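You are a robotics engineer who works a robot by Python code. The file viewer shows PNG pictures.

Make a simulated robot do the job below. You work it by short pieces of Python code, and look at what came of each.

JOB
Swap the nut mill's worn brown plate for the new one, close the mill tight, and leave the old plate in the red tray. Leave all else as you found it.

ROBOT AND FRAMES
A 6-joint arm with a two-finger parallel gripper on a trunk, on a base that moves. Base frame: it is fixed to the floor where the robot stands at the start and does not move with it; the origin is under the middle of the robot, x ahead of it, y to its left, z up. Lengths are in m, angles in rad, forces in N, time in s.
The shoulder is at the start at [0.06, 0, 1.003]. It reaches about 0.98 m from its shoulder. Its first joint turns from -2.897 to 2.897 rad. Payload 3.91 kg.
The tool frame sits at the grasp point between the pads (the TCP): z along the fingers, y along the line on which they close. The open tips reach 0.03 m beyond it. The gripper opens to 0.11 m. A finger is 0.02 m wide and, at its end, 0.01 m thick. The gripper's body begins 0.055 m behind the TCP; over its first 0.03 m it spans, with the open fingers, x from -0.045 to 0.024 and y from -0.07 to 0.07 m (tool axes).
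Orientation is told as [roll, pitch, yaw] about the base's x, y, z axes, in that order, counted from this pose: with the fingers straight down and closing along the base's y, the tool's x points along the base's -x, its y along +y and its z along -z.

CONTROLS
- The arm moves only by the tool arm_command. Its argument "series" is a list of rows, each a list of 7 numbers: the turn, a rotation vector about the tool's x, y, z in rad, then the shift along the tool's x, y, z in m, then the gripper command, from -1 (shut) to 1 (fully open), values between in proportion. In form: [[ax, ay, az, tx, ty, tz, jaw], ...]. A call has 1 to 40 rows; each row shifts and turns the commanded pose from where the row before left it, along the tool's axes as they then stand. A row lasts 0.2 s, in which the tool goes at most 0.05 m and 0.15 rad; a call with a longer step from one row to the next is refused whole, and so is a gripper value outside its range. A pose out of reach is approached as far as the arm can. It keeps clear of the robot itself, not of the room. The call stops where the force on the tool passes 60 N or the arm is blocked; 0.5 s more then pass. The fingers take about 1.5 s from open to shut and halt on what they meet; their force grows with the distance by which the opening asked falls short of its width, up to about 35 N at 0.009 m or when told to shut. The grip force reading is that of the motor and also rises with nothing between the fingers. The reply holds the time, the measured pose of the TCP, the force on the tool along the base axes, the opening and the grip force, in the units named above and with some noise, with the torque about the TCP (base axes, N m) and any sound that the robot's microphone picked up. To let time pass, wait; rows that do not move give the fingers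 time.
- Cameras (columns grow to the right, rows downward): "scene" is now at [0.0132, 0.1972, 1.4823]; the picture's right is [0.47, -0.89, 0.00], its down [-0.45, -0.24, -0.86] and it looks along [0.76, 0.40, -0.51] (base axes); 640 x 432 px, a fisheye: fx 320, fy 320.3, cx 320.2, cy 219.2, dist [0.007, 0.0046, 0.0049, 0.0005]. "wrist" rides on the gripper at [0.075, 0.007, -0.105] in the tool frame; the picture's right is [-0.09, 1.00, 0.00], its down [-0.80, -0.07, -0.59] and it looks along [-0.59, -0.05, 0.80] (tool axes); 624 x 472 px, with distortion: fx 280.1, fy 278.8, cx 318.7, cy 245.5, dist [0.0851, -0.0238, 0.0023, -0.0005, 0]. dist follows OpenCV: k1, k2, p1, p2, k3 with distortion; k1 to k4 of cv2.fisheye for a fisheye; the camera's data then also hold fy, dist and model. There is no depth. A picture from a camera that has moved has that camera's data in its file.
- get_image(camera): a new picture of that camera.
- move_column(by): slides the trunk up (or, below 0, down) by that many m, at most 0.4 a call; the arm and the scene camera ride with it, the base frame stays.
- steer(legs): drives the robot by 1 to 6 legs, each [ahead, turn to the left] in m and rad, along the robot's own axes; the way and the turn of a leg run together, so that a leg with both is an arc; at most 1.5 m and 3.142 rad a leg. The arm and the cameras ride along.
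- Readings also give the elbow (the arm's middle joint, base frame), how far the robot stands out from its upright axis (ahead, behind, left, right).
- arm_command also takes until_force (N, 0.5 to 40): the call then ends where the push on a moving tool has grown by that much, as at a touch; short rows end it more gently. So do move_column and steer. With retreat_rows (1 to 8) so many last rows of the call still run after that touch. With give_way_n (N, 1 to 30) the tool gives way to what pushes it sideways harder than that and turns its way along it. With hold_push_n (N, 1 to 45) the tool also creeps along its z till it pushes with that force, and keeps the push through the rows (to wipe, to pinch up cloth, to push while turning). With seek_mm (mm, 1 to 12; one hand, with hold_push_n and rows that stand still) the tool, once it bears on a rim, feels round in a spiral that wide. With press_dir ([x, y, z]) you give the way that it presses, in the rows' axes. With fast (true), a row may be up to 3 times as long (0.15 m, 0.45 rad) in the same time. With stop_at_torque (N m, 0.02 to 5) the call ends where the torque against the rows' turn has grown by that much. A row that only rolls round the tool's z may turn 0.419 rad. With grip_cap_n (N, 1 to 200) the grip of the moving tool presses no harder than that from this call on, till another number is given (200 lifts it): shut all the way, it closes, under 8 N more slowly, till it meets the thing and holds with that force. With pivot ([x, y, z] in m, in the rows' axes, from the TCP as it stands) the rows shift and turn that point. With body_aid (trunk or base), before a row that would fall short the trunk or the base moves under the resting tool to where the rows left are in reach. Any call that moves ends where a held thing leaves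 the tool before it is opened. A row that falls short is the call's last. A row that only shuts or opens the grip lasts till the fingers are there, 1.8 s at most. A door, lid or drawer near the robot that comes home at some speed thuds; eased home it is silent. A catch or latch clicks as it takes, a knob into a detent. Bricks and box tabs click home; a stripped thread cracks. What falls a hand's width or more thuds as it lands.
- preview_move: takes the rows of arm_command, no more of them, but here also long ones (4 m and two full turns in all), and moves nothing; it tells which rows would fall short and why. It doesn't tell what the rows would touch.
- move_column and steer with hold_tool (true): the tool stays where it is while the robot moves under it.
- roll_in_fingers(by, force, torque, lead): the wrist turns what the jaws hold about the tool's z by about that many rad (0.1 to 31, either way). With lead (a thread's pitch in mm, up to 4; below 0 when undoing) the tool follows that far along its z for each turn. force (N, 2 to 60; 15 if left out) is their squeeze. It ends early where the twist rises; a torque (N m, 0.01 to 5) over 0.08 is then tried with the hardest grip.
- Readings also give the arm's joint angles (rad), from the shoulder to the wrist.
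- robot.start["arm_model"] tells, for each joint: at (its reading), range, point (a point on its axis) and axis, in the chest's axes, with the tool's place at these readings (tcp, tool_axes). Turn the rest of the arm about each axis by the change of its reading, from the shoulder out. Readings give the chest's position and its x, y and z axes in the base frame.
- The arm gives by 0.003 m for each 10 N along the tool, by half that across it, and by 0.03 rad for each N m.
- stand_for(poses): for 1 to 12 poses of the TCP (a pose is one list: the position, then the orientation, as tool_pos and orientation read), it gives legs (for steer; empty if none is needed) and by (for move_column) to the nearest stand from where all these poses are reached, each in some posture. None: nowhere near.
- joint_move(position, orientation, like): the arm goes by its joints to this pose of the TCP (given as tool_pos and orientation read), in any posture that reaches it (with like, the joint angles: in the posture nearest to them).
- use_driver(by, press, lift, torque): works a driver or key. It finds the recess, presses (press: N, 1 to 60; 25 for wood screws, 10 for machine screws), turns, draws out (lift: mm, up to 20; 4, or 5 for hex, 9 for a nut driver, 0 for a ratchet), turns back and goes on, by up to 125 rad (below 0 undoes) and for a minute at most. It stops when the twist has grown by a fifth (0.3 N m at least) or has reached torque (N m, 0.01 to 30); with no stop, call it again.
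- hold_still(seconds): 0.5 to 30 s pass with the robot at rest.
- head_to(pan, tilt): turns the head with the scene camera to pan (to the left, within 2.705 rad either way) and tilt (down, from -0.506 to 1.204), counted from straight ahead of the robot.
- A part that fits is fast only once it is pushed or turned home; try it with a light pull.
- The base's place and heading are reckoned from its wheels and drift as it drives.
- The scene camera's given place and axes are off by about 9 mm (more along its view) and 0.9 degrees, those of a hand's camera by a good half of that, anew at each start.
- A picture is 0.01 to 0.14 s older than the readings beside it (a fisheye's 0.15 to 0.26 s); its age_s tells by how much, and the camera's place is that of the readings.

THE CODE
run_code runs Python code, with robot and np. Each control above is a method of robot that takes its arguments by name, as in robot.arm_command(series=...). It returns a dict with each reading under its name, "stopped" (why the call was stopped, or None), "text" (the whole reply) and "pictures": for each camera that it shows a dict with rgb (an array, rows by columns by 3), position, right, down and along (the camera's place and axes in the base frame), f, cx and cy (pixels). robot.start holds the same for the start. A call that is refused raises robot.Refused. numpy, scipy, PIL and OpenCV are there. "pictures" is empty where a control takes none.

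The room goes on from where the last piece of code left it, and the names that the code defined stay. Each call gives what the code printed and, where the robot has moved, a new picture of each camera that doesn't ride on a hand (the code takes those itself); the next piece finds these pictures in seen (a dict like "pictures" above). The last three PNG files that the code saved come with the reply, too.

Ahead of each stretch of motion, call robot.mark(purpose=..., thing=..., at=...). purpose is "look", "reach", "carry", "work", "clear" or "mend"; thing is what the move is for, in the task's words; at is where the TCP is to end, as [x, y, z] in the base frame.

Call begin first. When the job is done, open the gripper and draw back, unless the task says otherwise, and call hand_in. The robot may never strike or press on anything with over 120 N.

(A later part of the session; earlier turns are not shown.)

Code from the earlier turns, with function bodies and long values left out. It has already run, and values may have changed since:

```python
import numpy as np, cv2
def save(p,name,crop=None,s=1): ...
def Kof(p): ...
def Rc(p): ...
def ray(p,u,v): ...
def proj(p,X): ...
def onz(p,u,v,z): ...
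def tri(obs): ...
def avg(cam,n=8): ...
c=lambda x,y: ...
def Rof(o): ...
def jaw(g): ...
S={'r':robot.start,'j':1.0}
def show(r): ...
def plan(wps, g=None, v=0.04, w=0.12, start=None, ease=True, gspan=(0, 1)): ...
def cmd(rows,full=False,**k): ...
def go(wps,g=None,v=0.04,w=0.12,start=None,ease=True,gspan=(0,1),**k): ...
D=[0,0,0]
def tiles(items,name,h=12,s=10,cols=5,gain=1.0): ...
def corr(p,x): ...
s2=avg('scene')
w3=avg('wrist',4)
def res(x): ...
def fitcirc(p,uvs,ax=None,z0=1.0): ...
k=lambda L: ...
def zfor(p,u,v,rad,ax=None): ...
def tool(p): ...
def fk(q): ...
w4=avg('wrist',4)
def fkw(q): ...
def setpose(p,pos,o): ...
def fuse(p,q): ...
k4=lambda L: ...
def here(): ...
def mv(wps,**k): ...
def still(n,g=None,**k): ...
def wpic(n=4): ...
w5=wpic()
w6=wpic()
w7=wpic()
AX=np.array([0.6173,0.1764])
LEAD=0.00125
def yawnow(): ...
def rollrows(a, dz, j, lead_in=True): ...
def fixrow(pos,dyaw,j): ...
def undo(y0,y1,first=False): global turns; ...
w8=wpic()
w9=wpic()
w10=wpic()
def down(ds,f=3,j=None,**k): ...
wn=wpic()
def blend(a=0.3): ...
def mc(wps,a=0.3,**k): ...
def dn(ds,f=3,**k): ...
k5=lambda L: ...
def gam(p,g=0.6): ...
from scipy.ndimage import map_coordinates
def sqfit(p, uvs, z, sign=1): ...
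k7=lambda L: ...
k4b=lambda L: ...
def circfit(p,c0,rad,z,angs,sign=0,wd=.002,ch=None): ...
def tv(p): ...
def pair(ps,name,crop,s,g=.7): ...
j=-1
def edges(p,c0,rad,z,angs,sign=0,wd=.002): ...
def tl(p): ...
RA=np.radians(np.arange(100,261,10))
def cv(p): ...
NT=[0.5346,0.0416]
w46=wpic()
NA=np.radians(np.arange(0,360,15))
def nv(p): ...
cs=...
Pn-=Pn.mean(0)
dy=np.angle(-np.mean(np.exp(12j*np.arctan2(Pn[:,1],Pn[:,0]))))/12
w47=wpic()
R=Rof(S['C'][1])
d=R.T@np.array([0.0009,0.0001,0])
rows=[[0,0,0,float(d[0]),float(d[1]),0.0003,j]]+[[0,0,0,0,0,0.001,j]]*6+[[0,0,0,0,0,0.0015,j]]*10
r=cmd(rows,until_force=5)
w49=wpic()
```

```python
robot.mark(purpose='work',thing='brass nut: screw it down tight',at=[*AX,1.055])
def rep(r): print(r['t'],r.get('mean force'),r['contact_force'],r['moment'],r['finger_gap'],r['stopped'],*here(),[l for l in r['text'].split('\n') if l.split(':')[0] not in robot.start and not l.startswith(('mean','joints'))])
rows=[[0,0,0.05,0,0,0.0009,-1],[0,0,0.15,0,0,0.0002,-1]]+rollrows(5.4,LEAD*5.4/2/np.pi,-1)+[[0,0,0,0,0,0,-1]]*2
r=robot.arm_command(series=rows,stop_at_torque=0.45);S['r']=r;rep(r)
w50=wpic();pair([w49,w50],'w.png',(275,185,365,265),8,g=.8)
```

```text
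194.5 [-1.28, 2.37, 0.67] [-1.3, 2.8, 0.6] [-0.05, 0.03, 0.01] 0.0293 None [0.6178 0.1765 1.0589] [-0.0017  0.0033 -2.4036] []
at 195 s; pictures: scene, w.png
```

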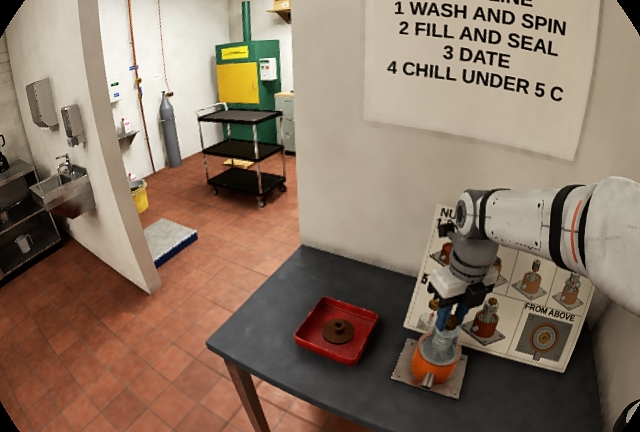

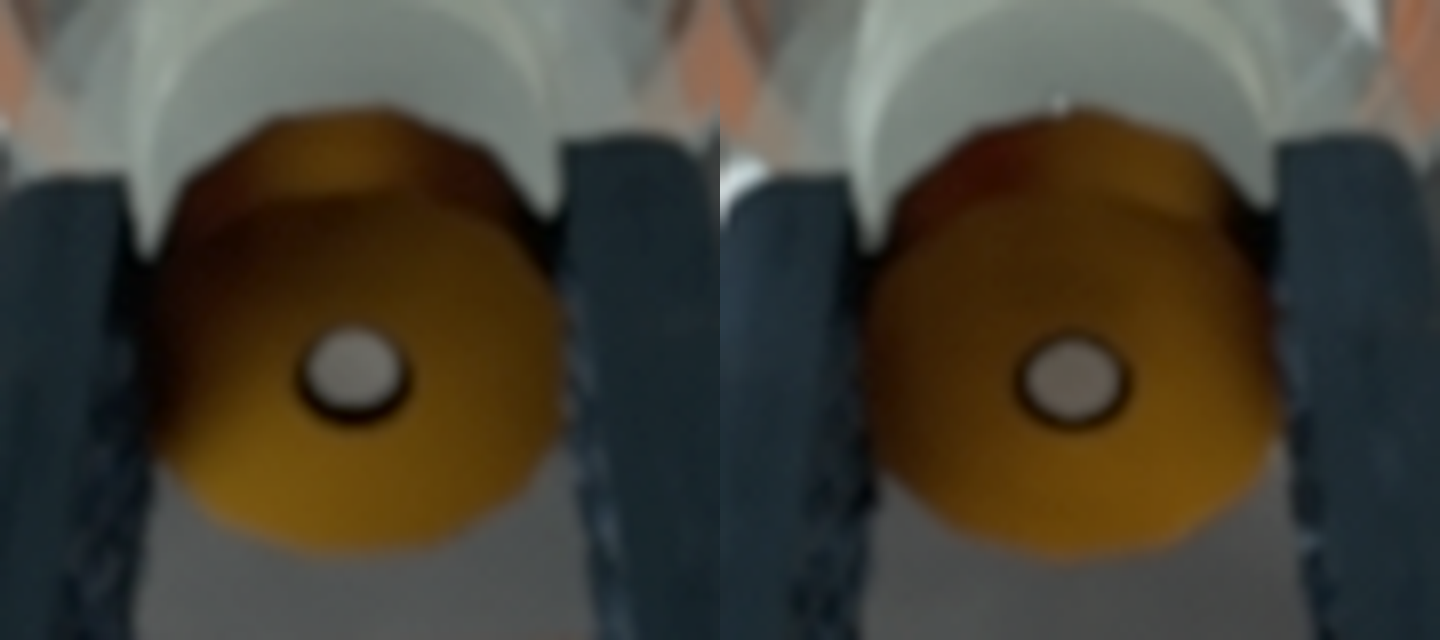

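```python
def regrip(back=5.35,up=0.0):
    jo=jaw(0.040)
    r=robot.arm_command(series=[[0,0,0,0,0,0,jo]]+rollrows(-back,-up,jo)+[[0,0,0,0,0,0,-1]]);S['r']=r;rep(r);return r
def stroke(a=5.35,tq=0.4):
    r=robot.arm_command(series=rollrows(a,LEAD*a/2/np.pi,-1)+[[0,0,0,0,0,0,-1]],stop_at_torque=tq);S['r']=r;rep(r);return r
r=regrip(5.35,0.0005);r=stroke()
if not r['stopped']:
    r=regrip(5.33);r=stroke(5.33)
w51=wpic();pair([w4,w51],'w.png',(275,185,365,265),8,g=.8)
```

```text
199.1 None [-0.8, 2.1, -0.2] [0.02, -0.01, 0.0] 0.0298 None [0.6182 0.1765 1.059 ] [-0.0012 -0.0014  2.9479] []
202.5 None [-0.4, -0.1, 3.7] [0.01, 0.04, 0.04] 0.0288 None [0.618 0.177 1.058] [ 0.0005  0.0015 -2.4072] []
206.6 None [0.0, -0.6, 0.3] [0.0, 0.0, 0.04] 0.0304 None [0.6184 0.1762 1.0558] [ 0.0026 -0.0036  2.9308] []
209.8 None [-3.1, 0.4, 1.1] [-0.01, -0.04, 0.04] 0.0291 None [0.6173 0.1766 1.0549] [ 0.0011  0.0034 -2.3992] []
at 210 s; pictures: scene, w.png
```

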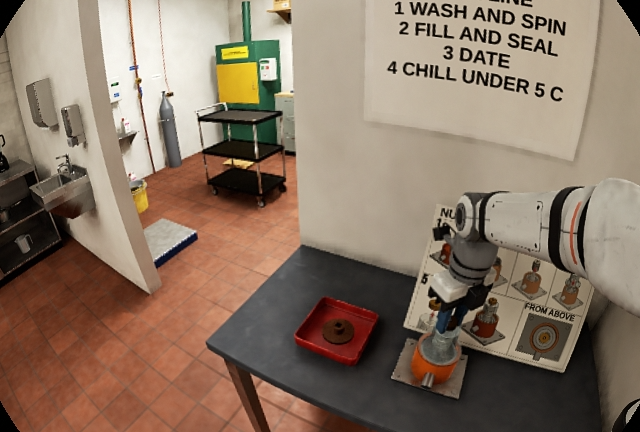

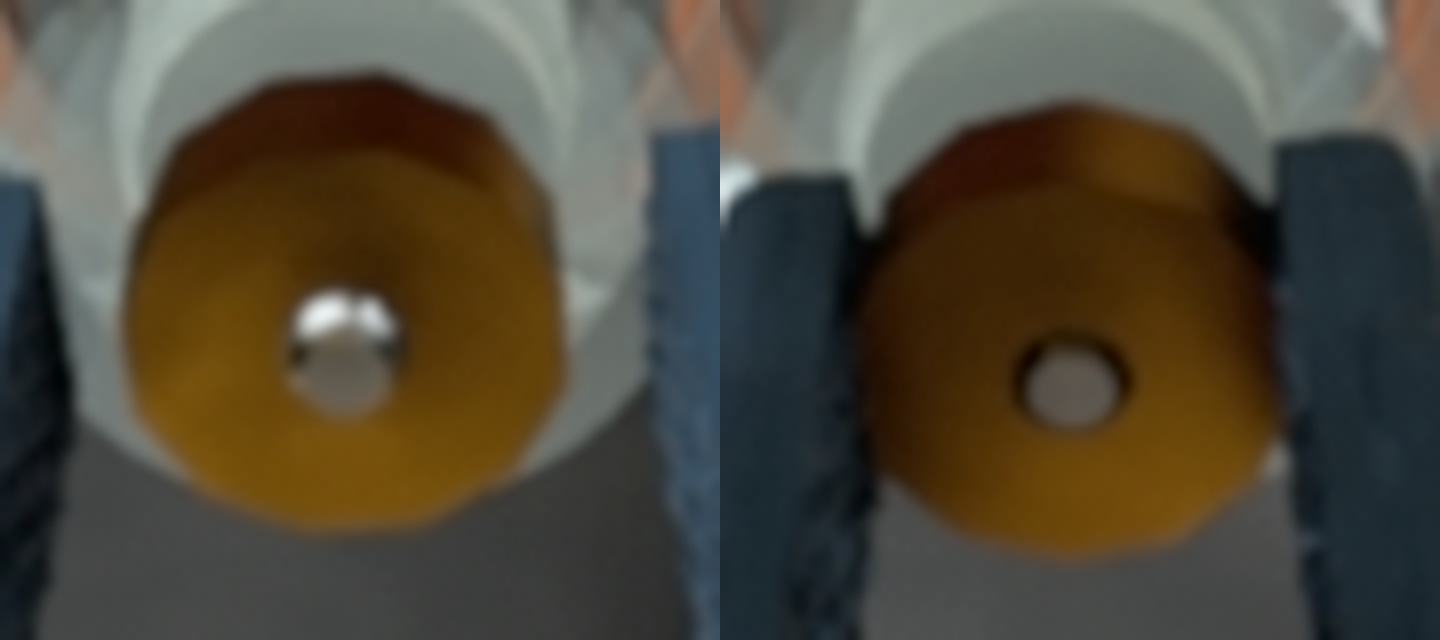

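```python
pair([w50,w51],'w.png',(245,95,395,275),5,g=.8)
pair([w5,w49],'w2.png',(245,95,395,275),5,g=.8)
s51=avg('scene',4);pair([s2,s51],'a.png',(405,295,480,395),10,g=1)
```

```text
at 210 s; pictures: w.png, w2.png, a.png
```

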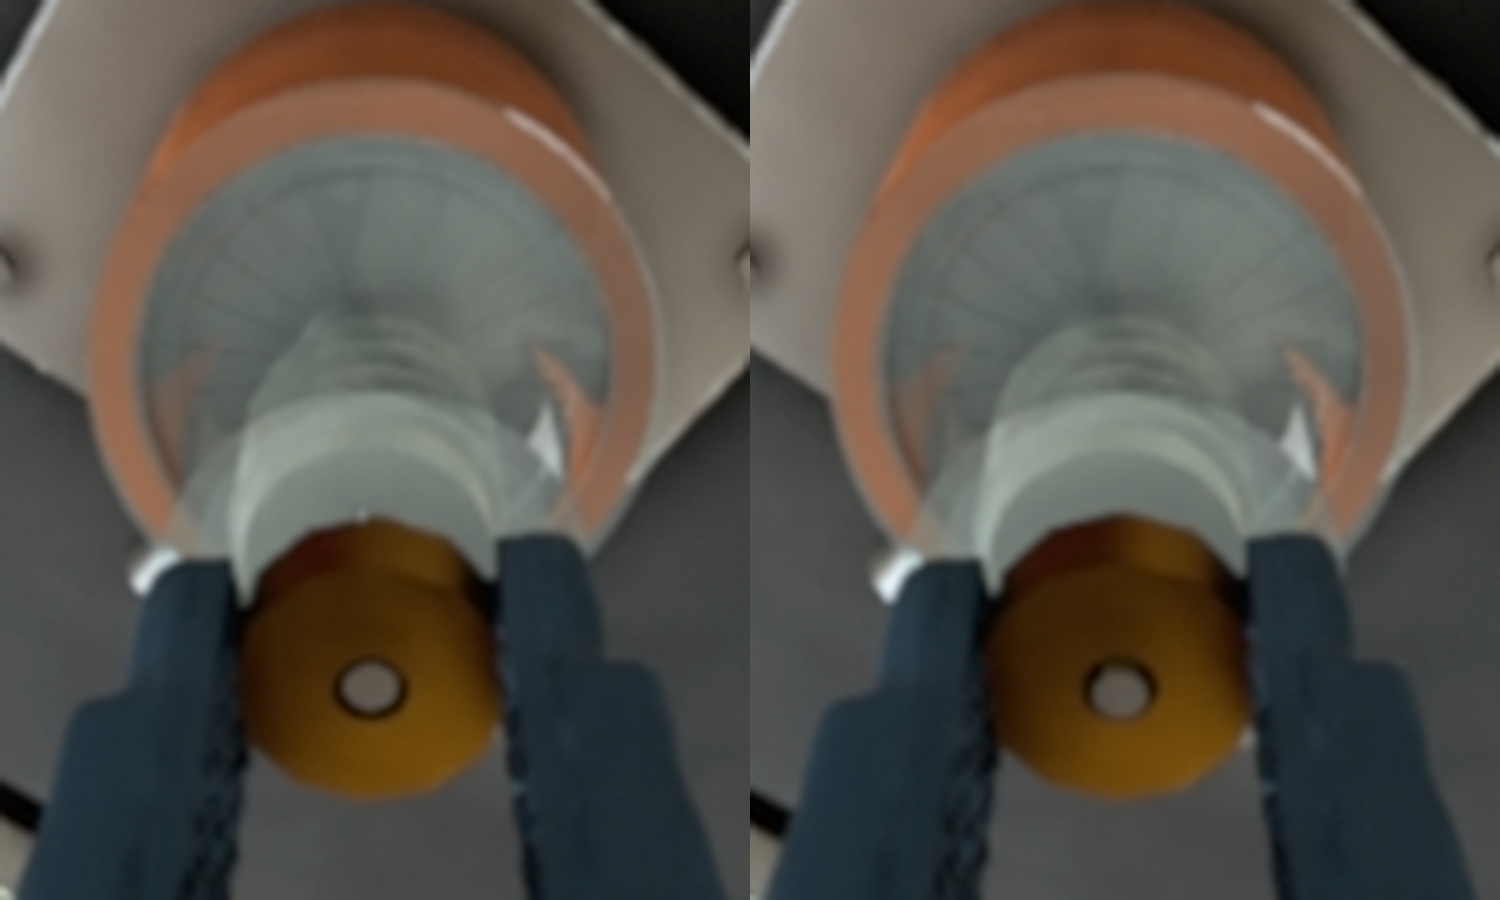

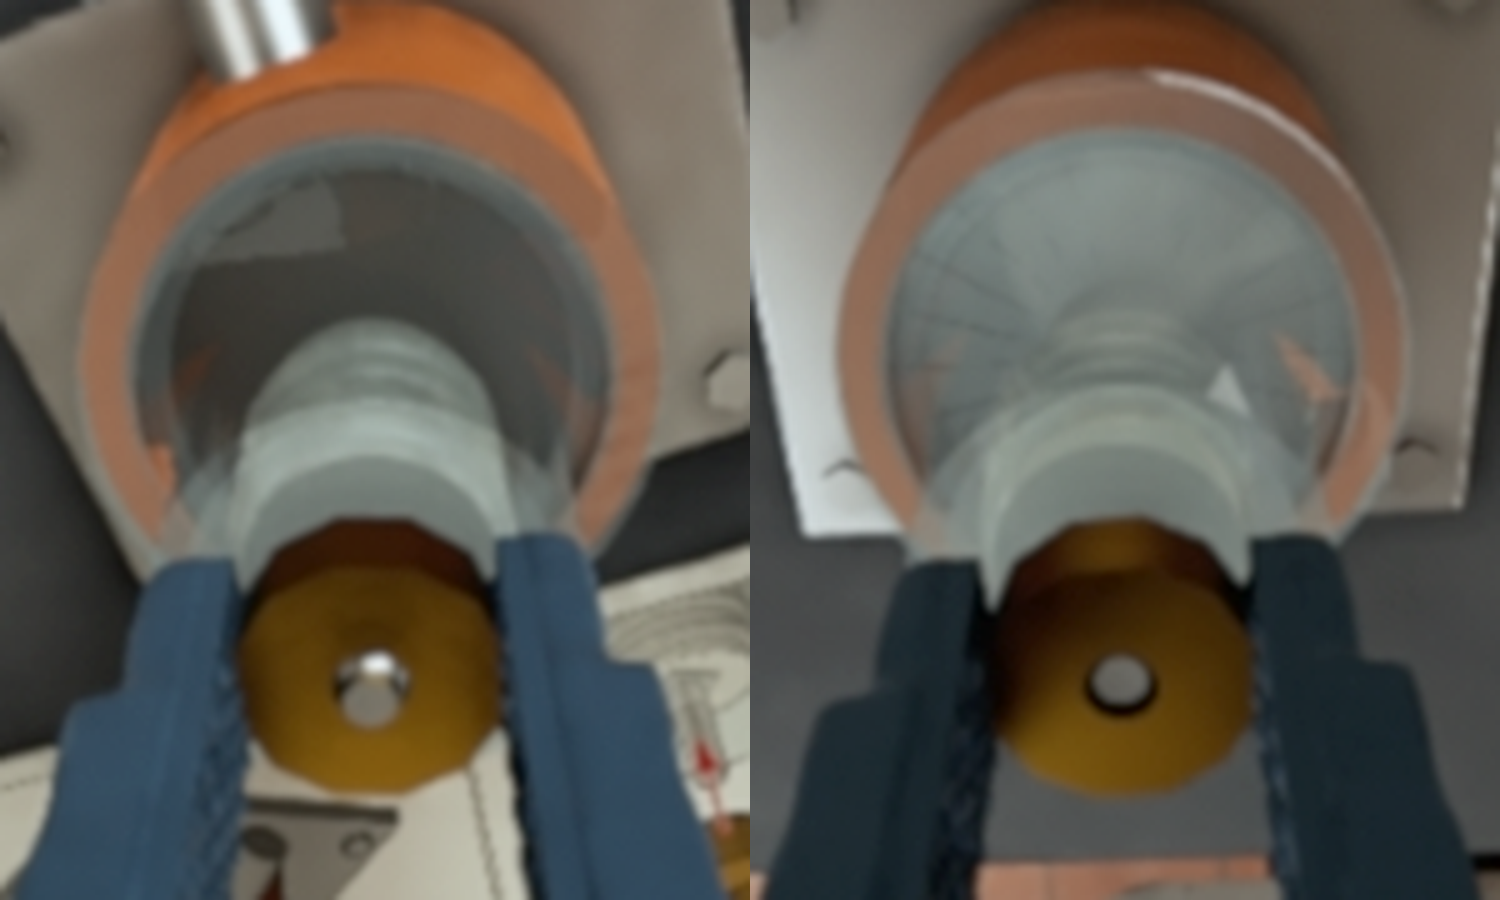

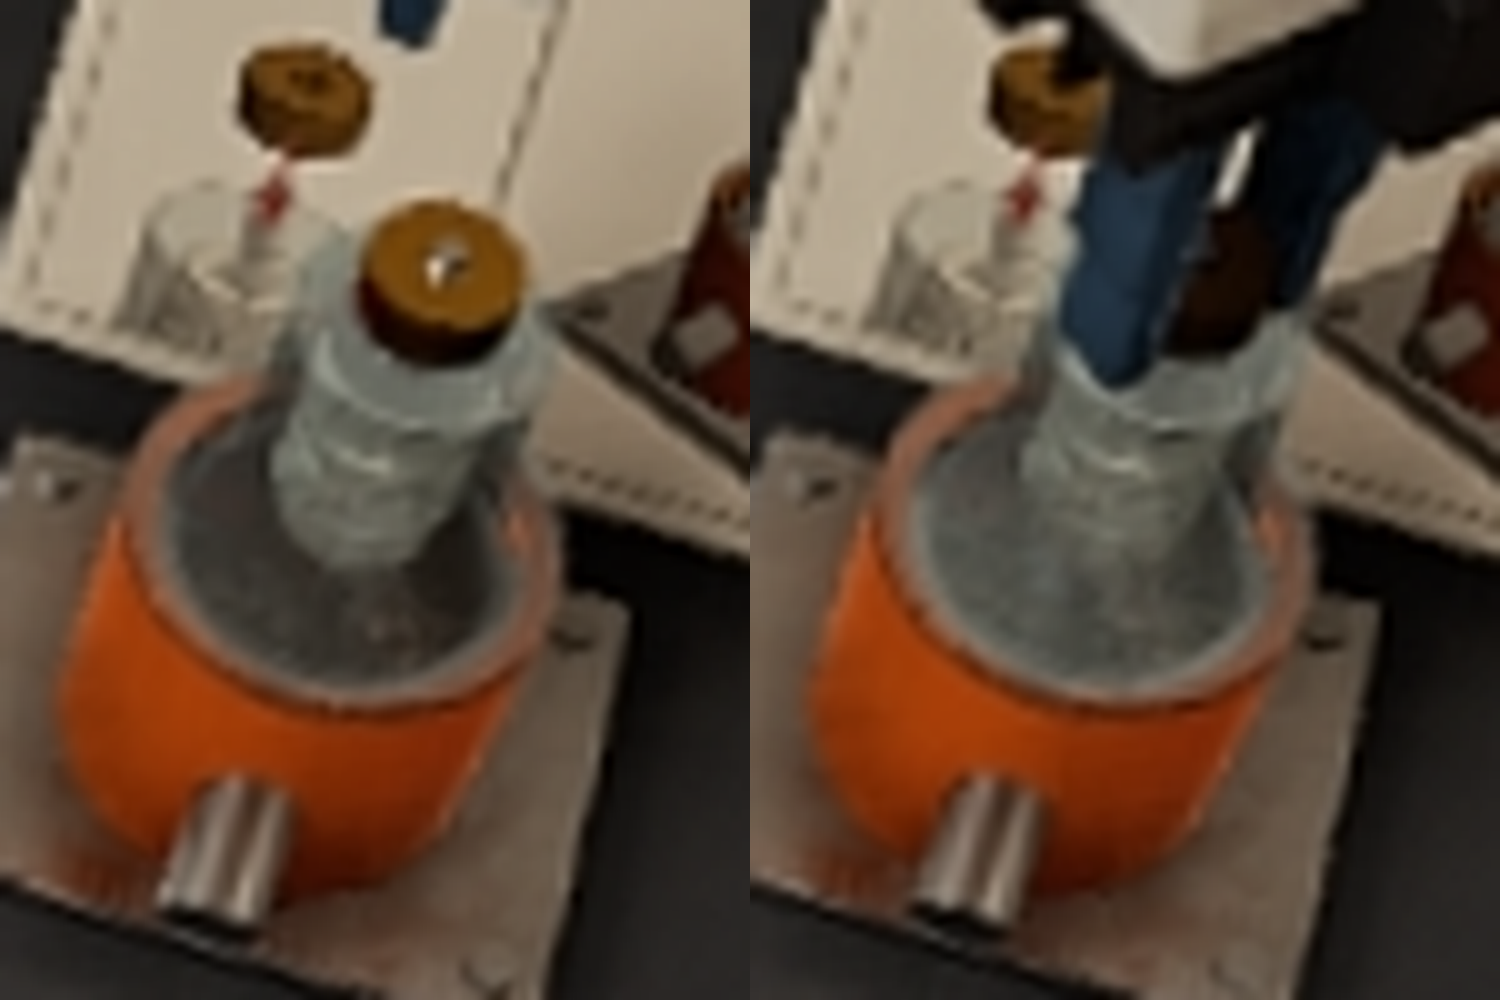

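```python
r=regrip(5.37,0.002);wa=wpic();r=stroke(5.37)
w52=wpic();pair([w51,wa,w52],'w.png',(287,195,352,262),8,g=.8)
```

```text
214.3 None [0.9, 1.5, 0.4] [-0.06, 0.02, 0.03] 0.0301 None [0.6175 0.1767 1.0566] [-0.0009  0.0013  2.9728] []
217.6 None [-1.9, -1.4, -0.3] [0.06, -0.03, 0.01] 0.029 None [0.6171 0.176  1.0549] [-0.0012  0.0021 -2.4072] []
at 218 s; pictures: scene, w.png
```

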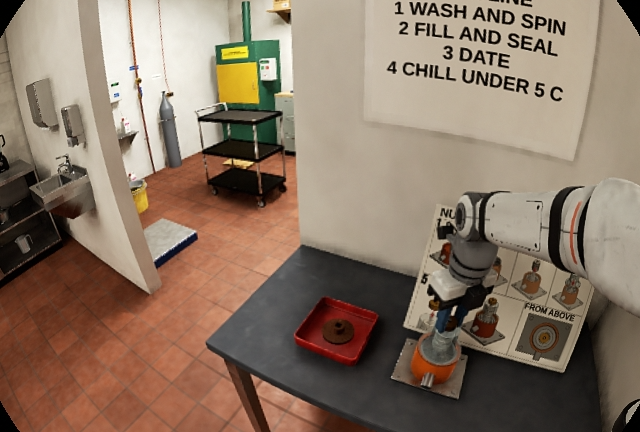

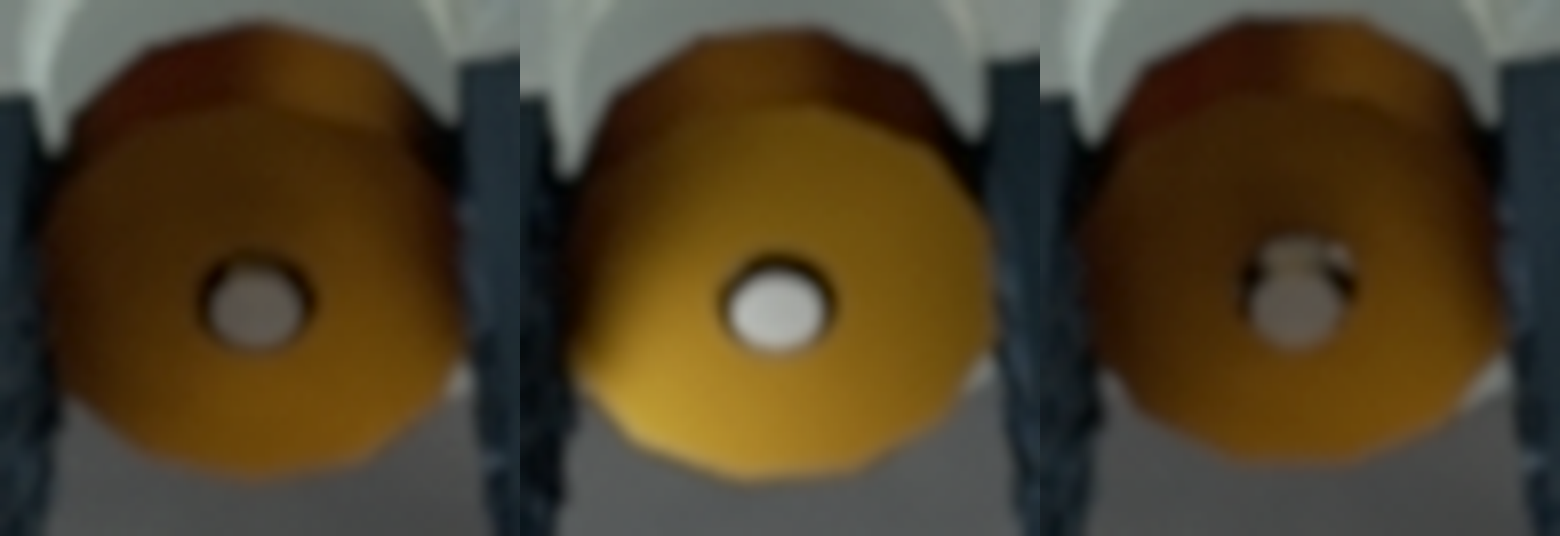

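```python
r=regrip(5.17,0.001)
rows=[[0,0,a,0,0,0.0015*a/2/np.pi,-1] for a in [0.35]*3+[0.16]*26]
r=robot.arm_command(series=rows,stop_at_torque=0.45);S['r']=r;rep(r)
w53=wpic();pair([w4,w52,w53],'w.png',(287,190,352,262),8,g=.8)
```

```text
221.5 None [-0.6, -1.6, 1.0] [-0.14, 0.07, 0.03] 0.031 None [0.6185 0.1766 1.0565] [ 0.005  -0.0012  2.7741] []
227.1 None [0.1, -1.2, 0.6] [-0.07, 0.06, -0.49] 0.0287 stopped in row 24: the torque grew by the amount asked; the commanded pose is now the measured one [0.617  0.1764 1.0549] [-0.0057 -0.004  -1.3618] ['stopped in row 24: the torque grew by the amount asked; the commanded pose is now the measured one']
at 227 s; pictures: scene, w.png
```

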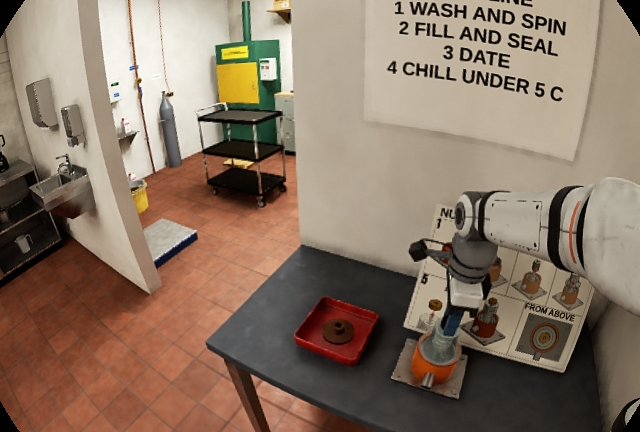

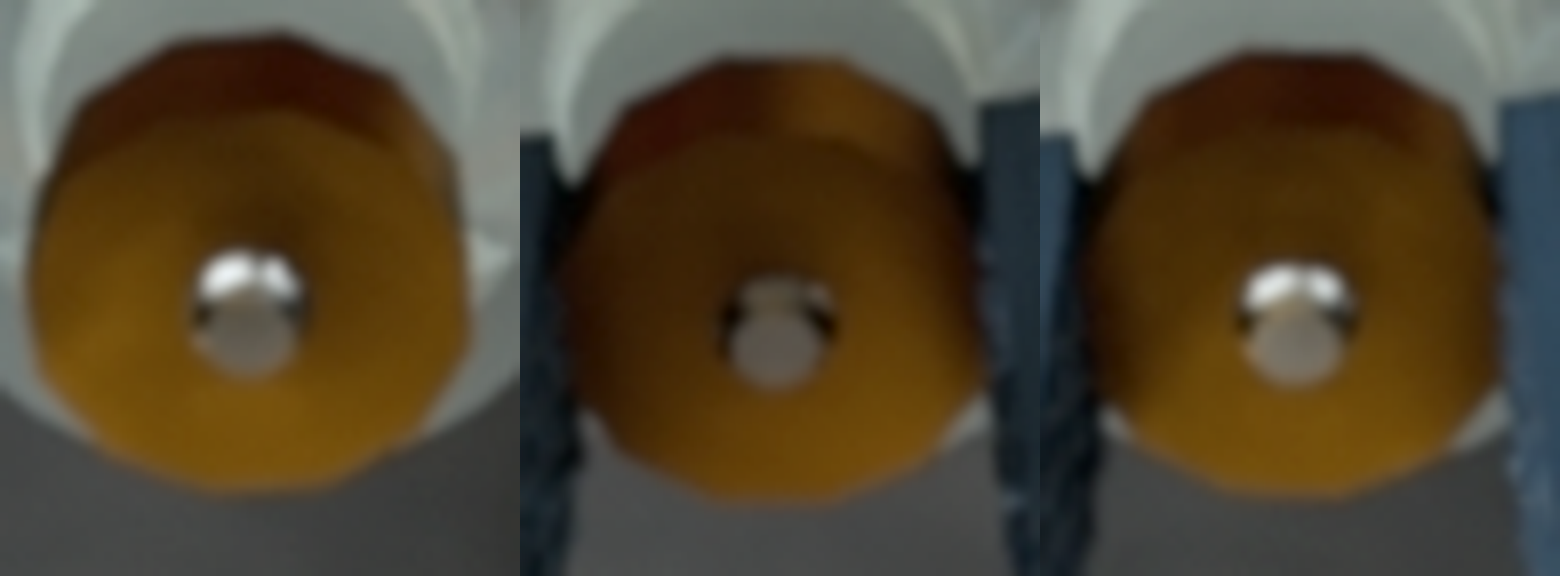

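```python
rows=[[0,0,0.035,0,0,0,-1]]*8+[[0,0,0,0,0,0,-1]]
r=robot.arm_command(series=rows,stop_at_torque=1.4);S['r']=r;rep(r)
w54=wpic(8);pair([w4,w53,w54],'w.png',(287,190,352,262),8,g=.8)
```

```text
229.7 None [-0.1, -0.1, 2.7] [0.03, -0.01, 0.59] 0.0299 None [0.6174 0.1765 1.0549] [-0.0028 -0.0043 -1.6079] []
at 230 s; pictures: scene, w.png
```

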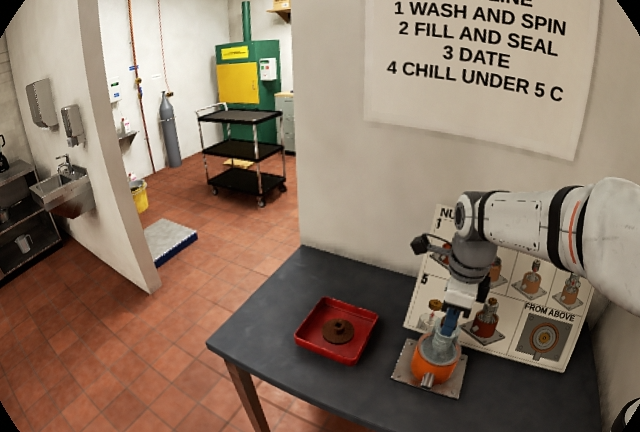

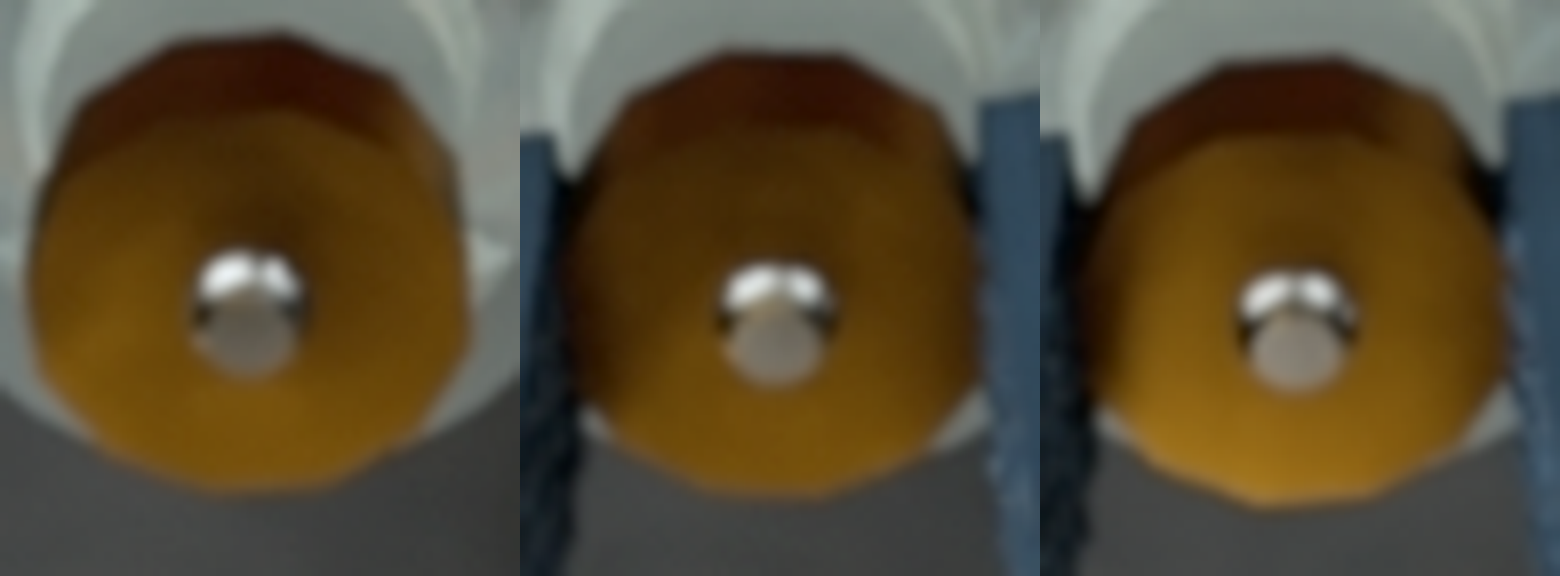

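```python
def prof(p):
    t=tv(p);s=np.linspace(-0.03,0.025,551);out=[]
    g=cv2.GaussianBlur(p['rgb'].astype(float),(0,0),0.4)
    return t,s,g
import matplotlib;matplotlib.use('Agg')
```

```text
Traceback (most recent call last):
  File "code64", line 5, in <module>
    import matplotlib;matplotlib.use('Agg')
    ^^^^^^^^^^^^^^^^^
ModuleNotFoundError: No module named 'matplotlib'
at 230 s; pictures: none, as the robot has not moved
```

```python
def standout(p,z):
    t=tv(p);rgb=p['rgb'].astype(float)
    m=dict(t);sat=np.clip(rgb[...,2]*2,0,255);m['rgb']=np.dstack([sat]*3)
    # stud far edge from the blue channel
    s=np.linspace(-.012,.012,241);best=None
    for y in np.linspace(-.002,.002,9):
        uv=proj(t,np.c_[s,np.full(241,y),np.full(241,z)]);I=map_coordinates(rgb[...,2],[uv[:,1],uv[:,0]],order=3)
        k=np.where(I>30)[0];far=s[k[-1]];top=np.median(I[k[-1]-35:k[-1]-15]);base=np.median(I[-12:]);k2=np.where(I>(top+base)/2)[0]
        if best is None or s[k2[-1]]>best[0]: best=(s[k2[-1]],s[k2[0]],y)
    e=edges(t,[best[0]-0.0055,best[2]],0.0157,z,np.radians(np.arange(-30,30,3)),0,.0025)
    nutfar=(best[0]-0.0055)*1000+e.mean()
    return round(best[0]*1000,2),round(best[1]*1000,2),round(nutfar-best[0]*1000,2)
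for nm,p,z in [('w3',w3,-0.051),('w4',w4,-0.0195),('w5',w5,-0.02),('w6',w6,-0.0195),('w52',w52,-0.02),('w53',w53,-0.021),('w54',w54,-0.021)]: print(nm,standout(p,z))
```

```text
w3 (np.float64(10.1), np.float64(7.7), np.float64(10.26))
w4 (np.float64(2.7), np.float64(-7.9), np.float64(10.28))
w5 (np.float64(5.4), np.float64(-3.9), np.float64(10.97))
w6 (np.float64(4.5), np.float64(-1.7), np.float64(10.69))
w52 (np.float64(4.0), np.float64(-4.6), np.float64(10.38))
w53 (np.float64(4.5), np.float64(-5.8), np.float64(10.13))
w54 (np.float64(4.9), np.float64(-5.1), np.float64(10.38))
at 230 s; pictures: none, as the robot has not moved
```

```python
rows=[[0,0,0.03,0,0,0,-1]]*5+[[0,0,0,0,0,0,-1]]
r=robot.arm_command(series=rows,stop_at_torque=0.5);S['r']=r;rep(r)
w55=wpic(8);pair([w53,w54,w55],'w.png',(287,190,352,262),8,g=.8)
def nutang(p,z=-0.033):
    t=tv(p);a=np.radians(np.arange(135,226,2.));e=edges(t,[0.0,0],0.0158,z,a,1,.002)
    B=np.c_[np.ones_like(a),np.cos(a),np.sin(a),np.cos(12*a),np.sin(12*a)];cf=np.linalg.lstsq(B,e,rcond=None)[0]
    return np.degrees(np.angle(-(cf[3]+1j*cf[4]))/12)
for p,y in [(w4,-1.3072),(w53,-1.3618),(w54,-1.6079),(w55,here()[1][2])]: print(nutang(p),np.degrees(y),nutang(p)+np.degrees(y))
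```

```text
231.0 None [-3.0, 1.4, 3.2] [0.09, 0.04, 0.37] 0.0306 None [0.6176 0.1759 1.0554] [-0.0012 -0.0008 -1.7642] []
1.4820928300009961 -74.89704297950121 -73.41495014950021
-7.547949137870058 -78.0253925409155 -85.57334167878557
-1.0630785717593711 -92.12588387908507 -93.18896245084444
8.316726231352941 -101.08290632493636 -92.76618009358342
at 231 s; pictures: scene, w.png
```

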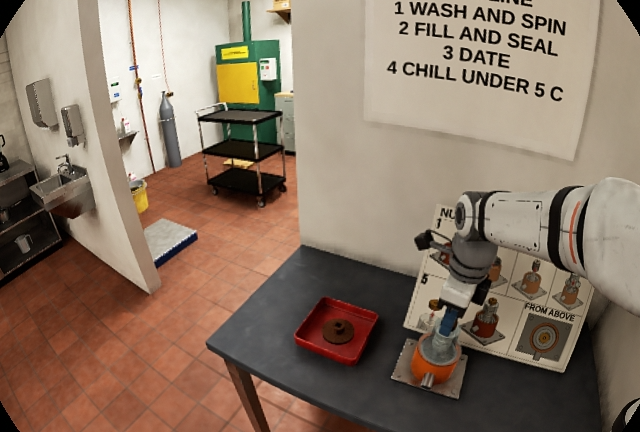

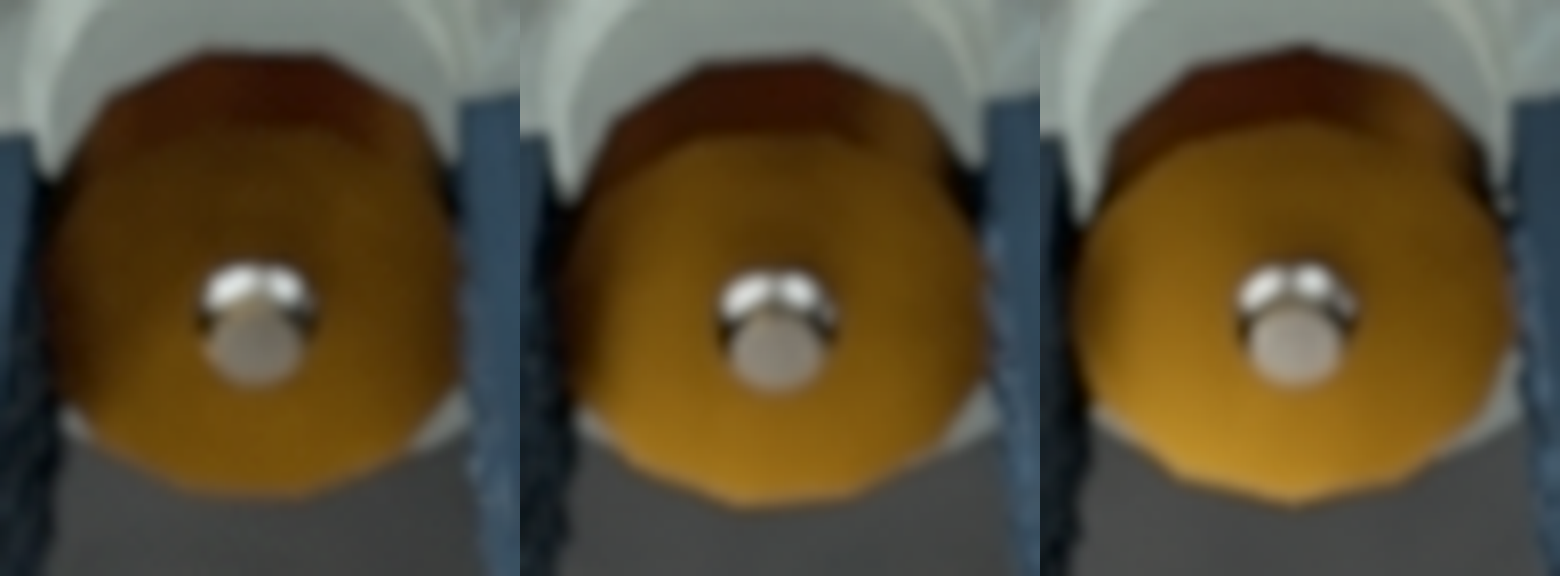

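```python
robot.mark(purpose='work',thing='brass nut: light pull to check it holds',at=[*AX,1.057])
r=robot.arm_command(series=[[0,0,0,0,0,-0.0013,-1]]*2+[[0,0,0,0,0,0,-1]]*2);S['r']=r;rep(r)
w56=wpic(8);pair([w55,w56],'w.png',(287,190,352,262),8,g=.8);print(standout(w56,-0.021))
```

```text
232.4 [-0.76, -0.31, -0.99] [-1.5, -1.1, -5.4] [-0.01, -0.15, 0.13] 0.0306 None [0.6166 0.1759 1.0563] [-0.0017 -0.0034 -1.7683] []
(np.float64(4.4), np.float64(-5.3), np.float64(10.28))
at 232 s; pictures: scene, w.png
```

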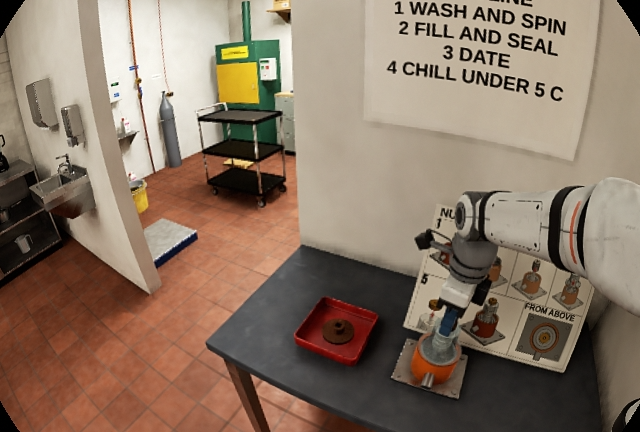

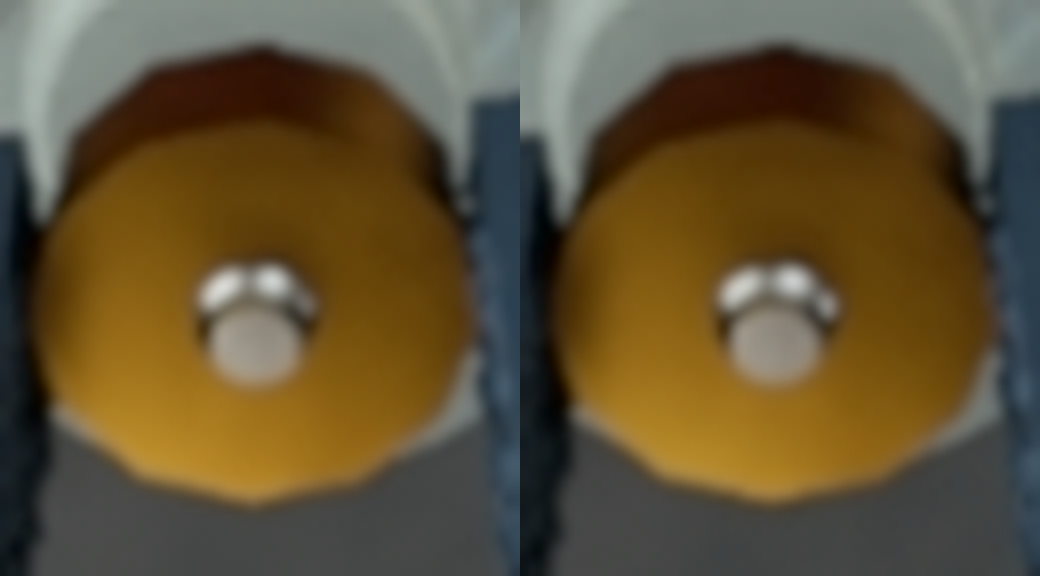

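```python
robot.mark(purpose='clear',thing='brass nut and the closed mill',at=[0.56,0.05,1.17])
r=still(1,g=0.05)
p,o=here();S['C']=[p,o]
r=mc([([0.617,0.176,1.10],[0,0,o[2]+0.1]),([0.56,0.05,1.17],[0,0,-1.1])],g=0.11,v=0.03,gspan=(0.1,0.9))
sf=avg('scene',8);pair([s2,sf],'a.png',(405,305,480,395),10,g=1);pair([s2,sf],'b.png',(270,190,620,432),2,g=.9)
wz=wpic();save(wz,'w.png',None,2)
```

```text
{'t': 234.2, 'tool_pos': [0.6156, 0.1767, 1.0538], 'orientation': [-0.002, -0.001, -1.774], 'contact_force': [-0.1, -0.2, -0.2], 'moment': [-0.01, 0.01, 0.0], 'finger_gap': 0.0498, 'grip_force': 0.0, 'stopped': None}
  > mean force: [0.32, 0.26, 0.06]
  > joints allow a turn about the tool's z of: [0.698, -5.061]
   fk [0.6161 0.1757 1.0533] [-0.0025 -0.004  -1.7763]
{'t': 236.4, 'tool_pos': [0.5601, 0.0521, 1.1755], 'orientation': [0.0, -0.005, -1.095], 'contact_force': [-0.5, 0.3, -0.6], 'moment': [0.03, 0.0, 0.01], 'finger_gap': 0.11, 'grip_force': 0.1, 'stopped': None}
  > joints allow a turn about the tool's z of: [1.745, -4.189]
   fk [0.5614 0.0519 1.1752] [ 0.0006 -0.0033 -1.0967]  C [0.5604 0.0506 1.1716] [ 0.0002 -0.001  -1.099 ]
at 236 s; pictures: scene, a.png, b.png, w.png
```

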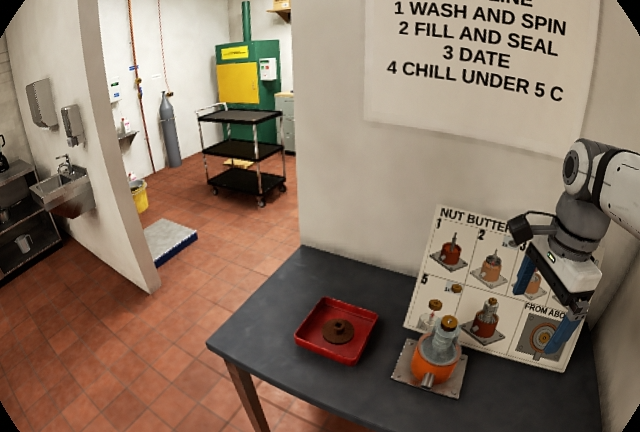

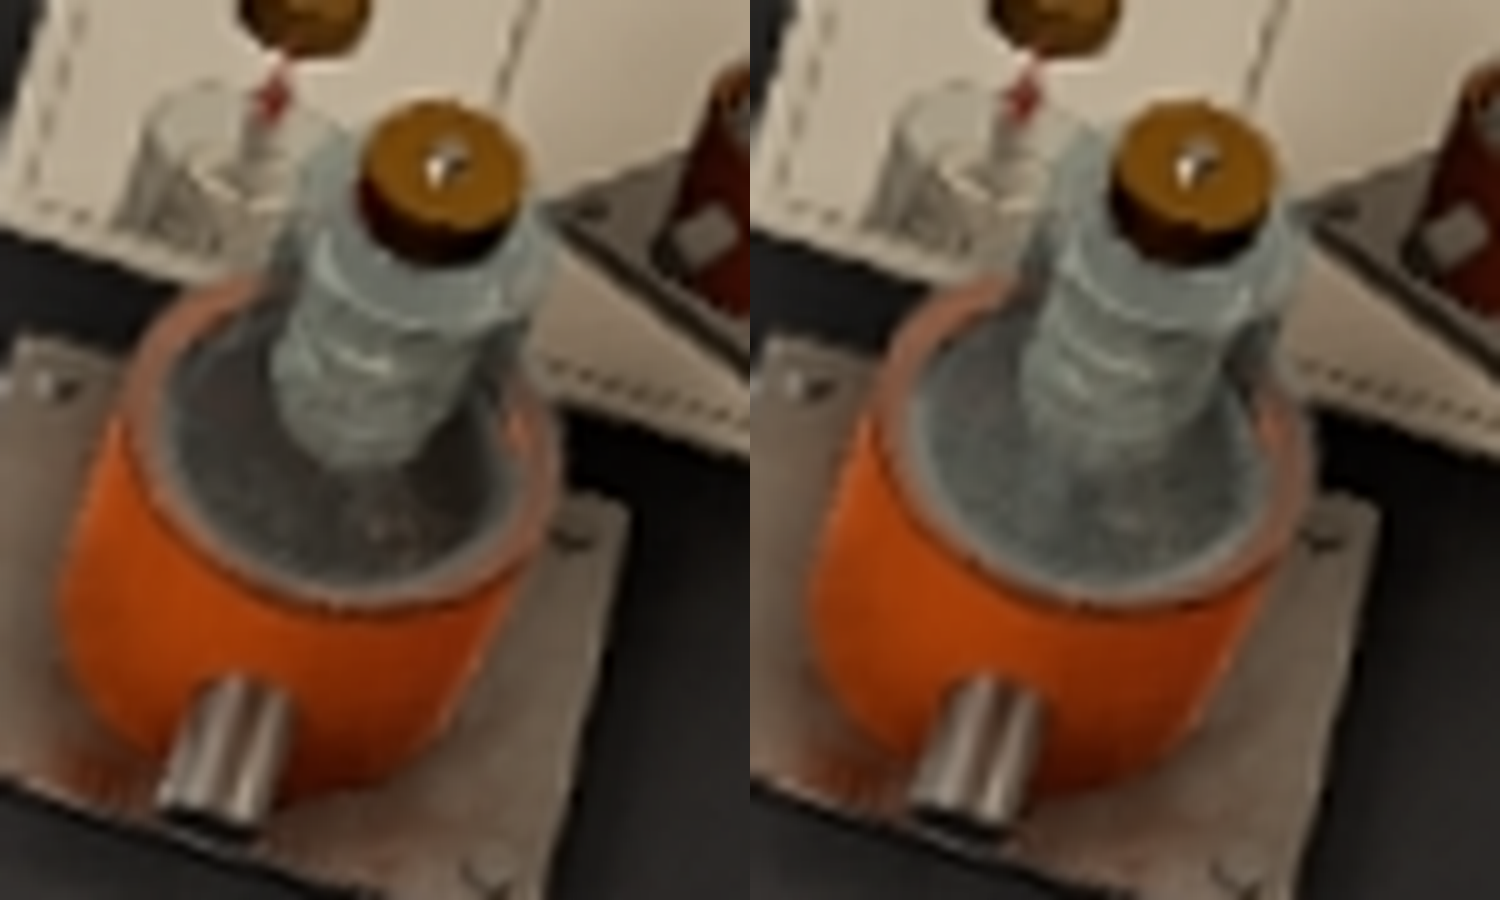

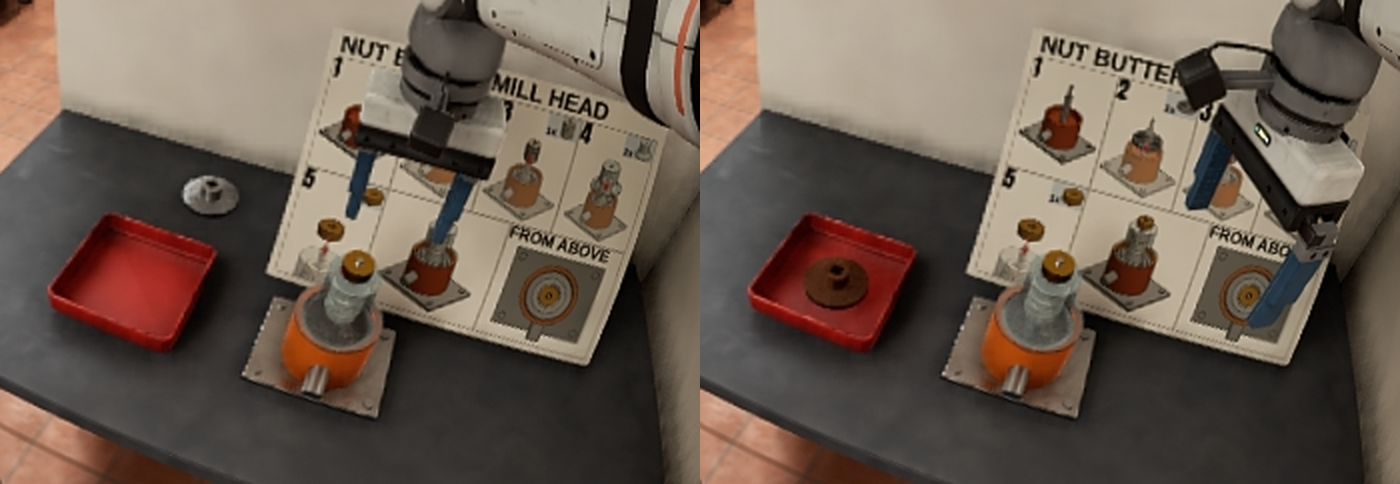

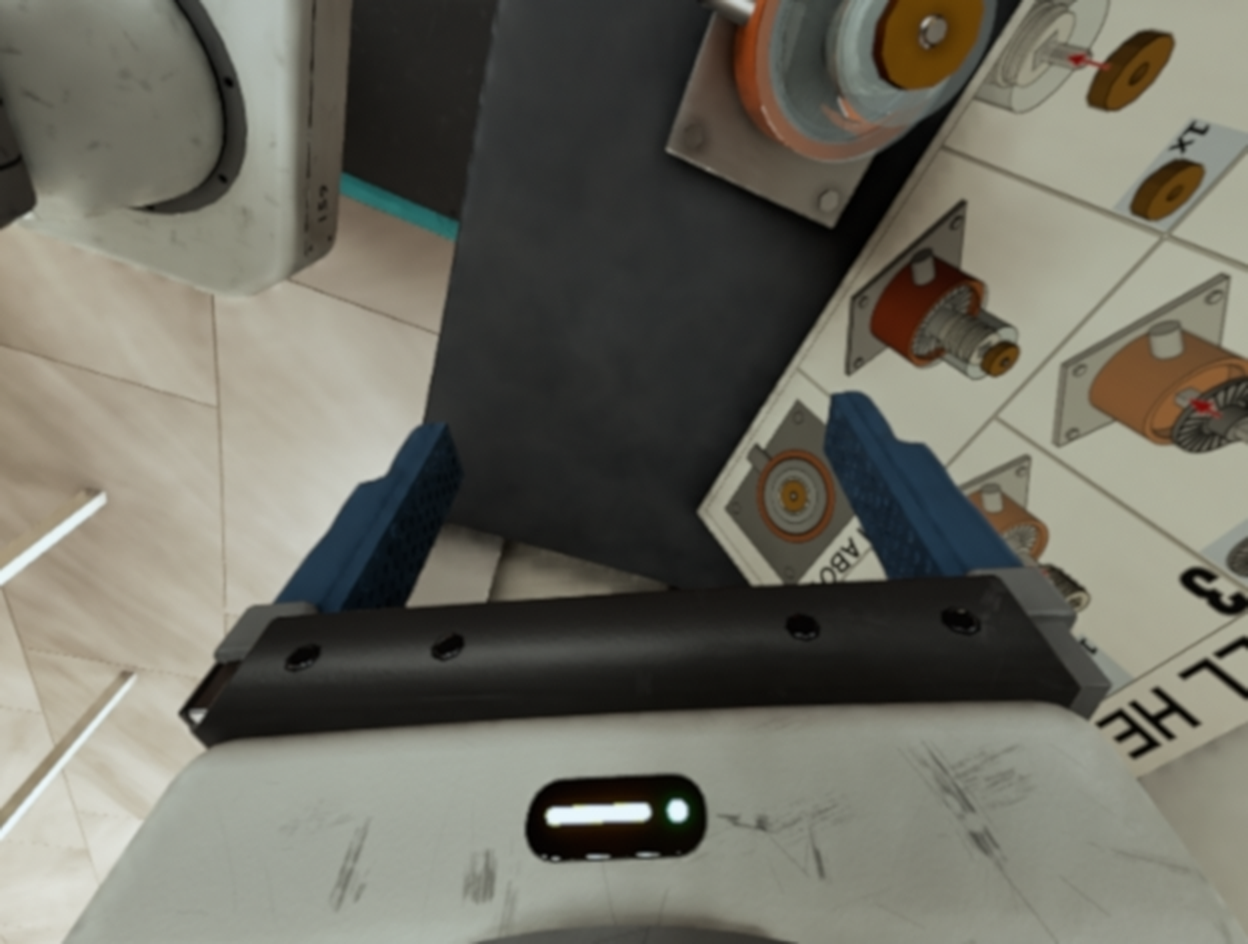

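Request:
hand_in()

```text
Handed in.
```

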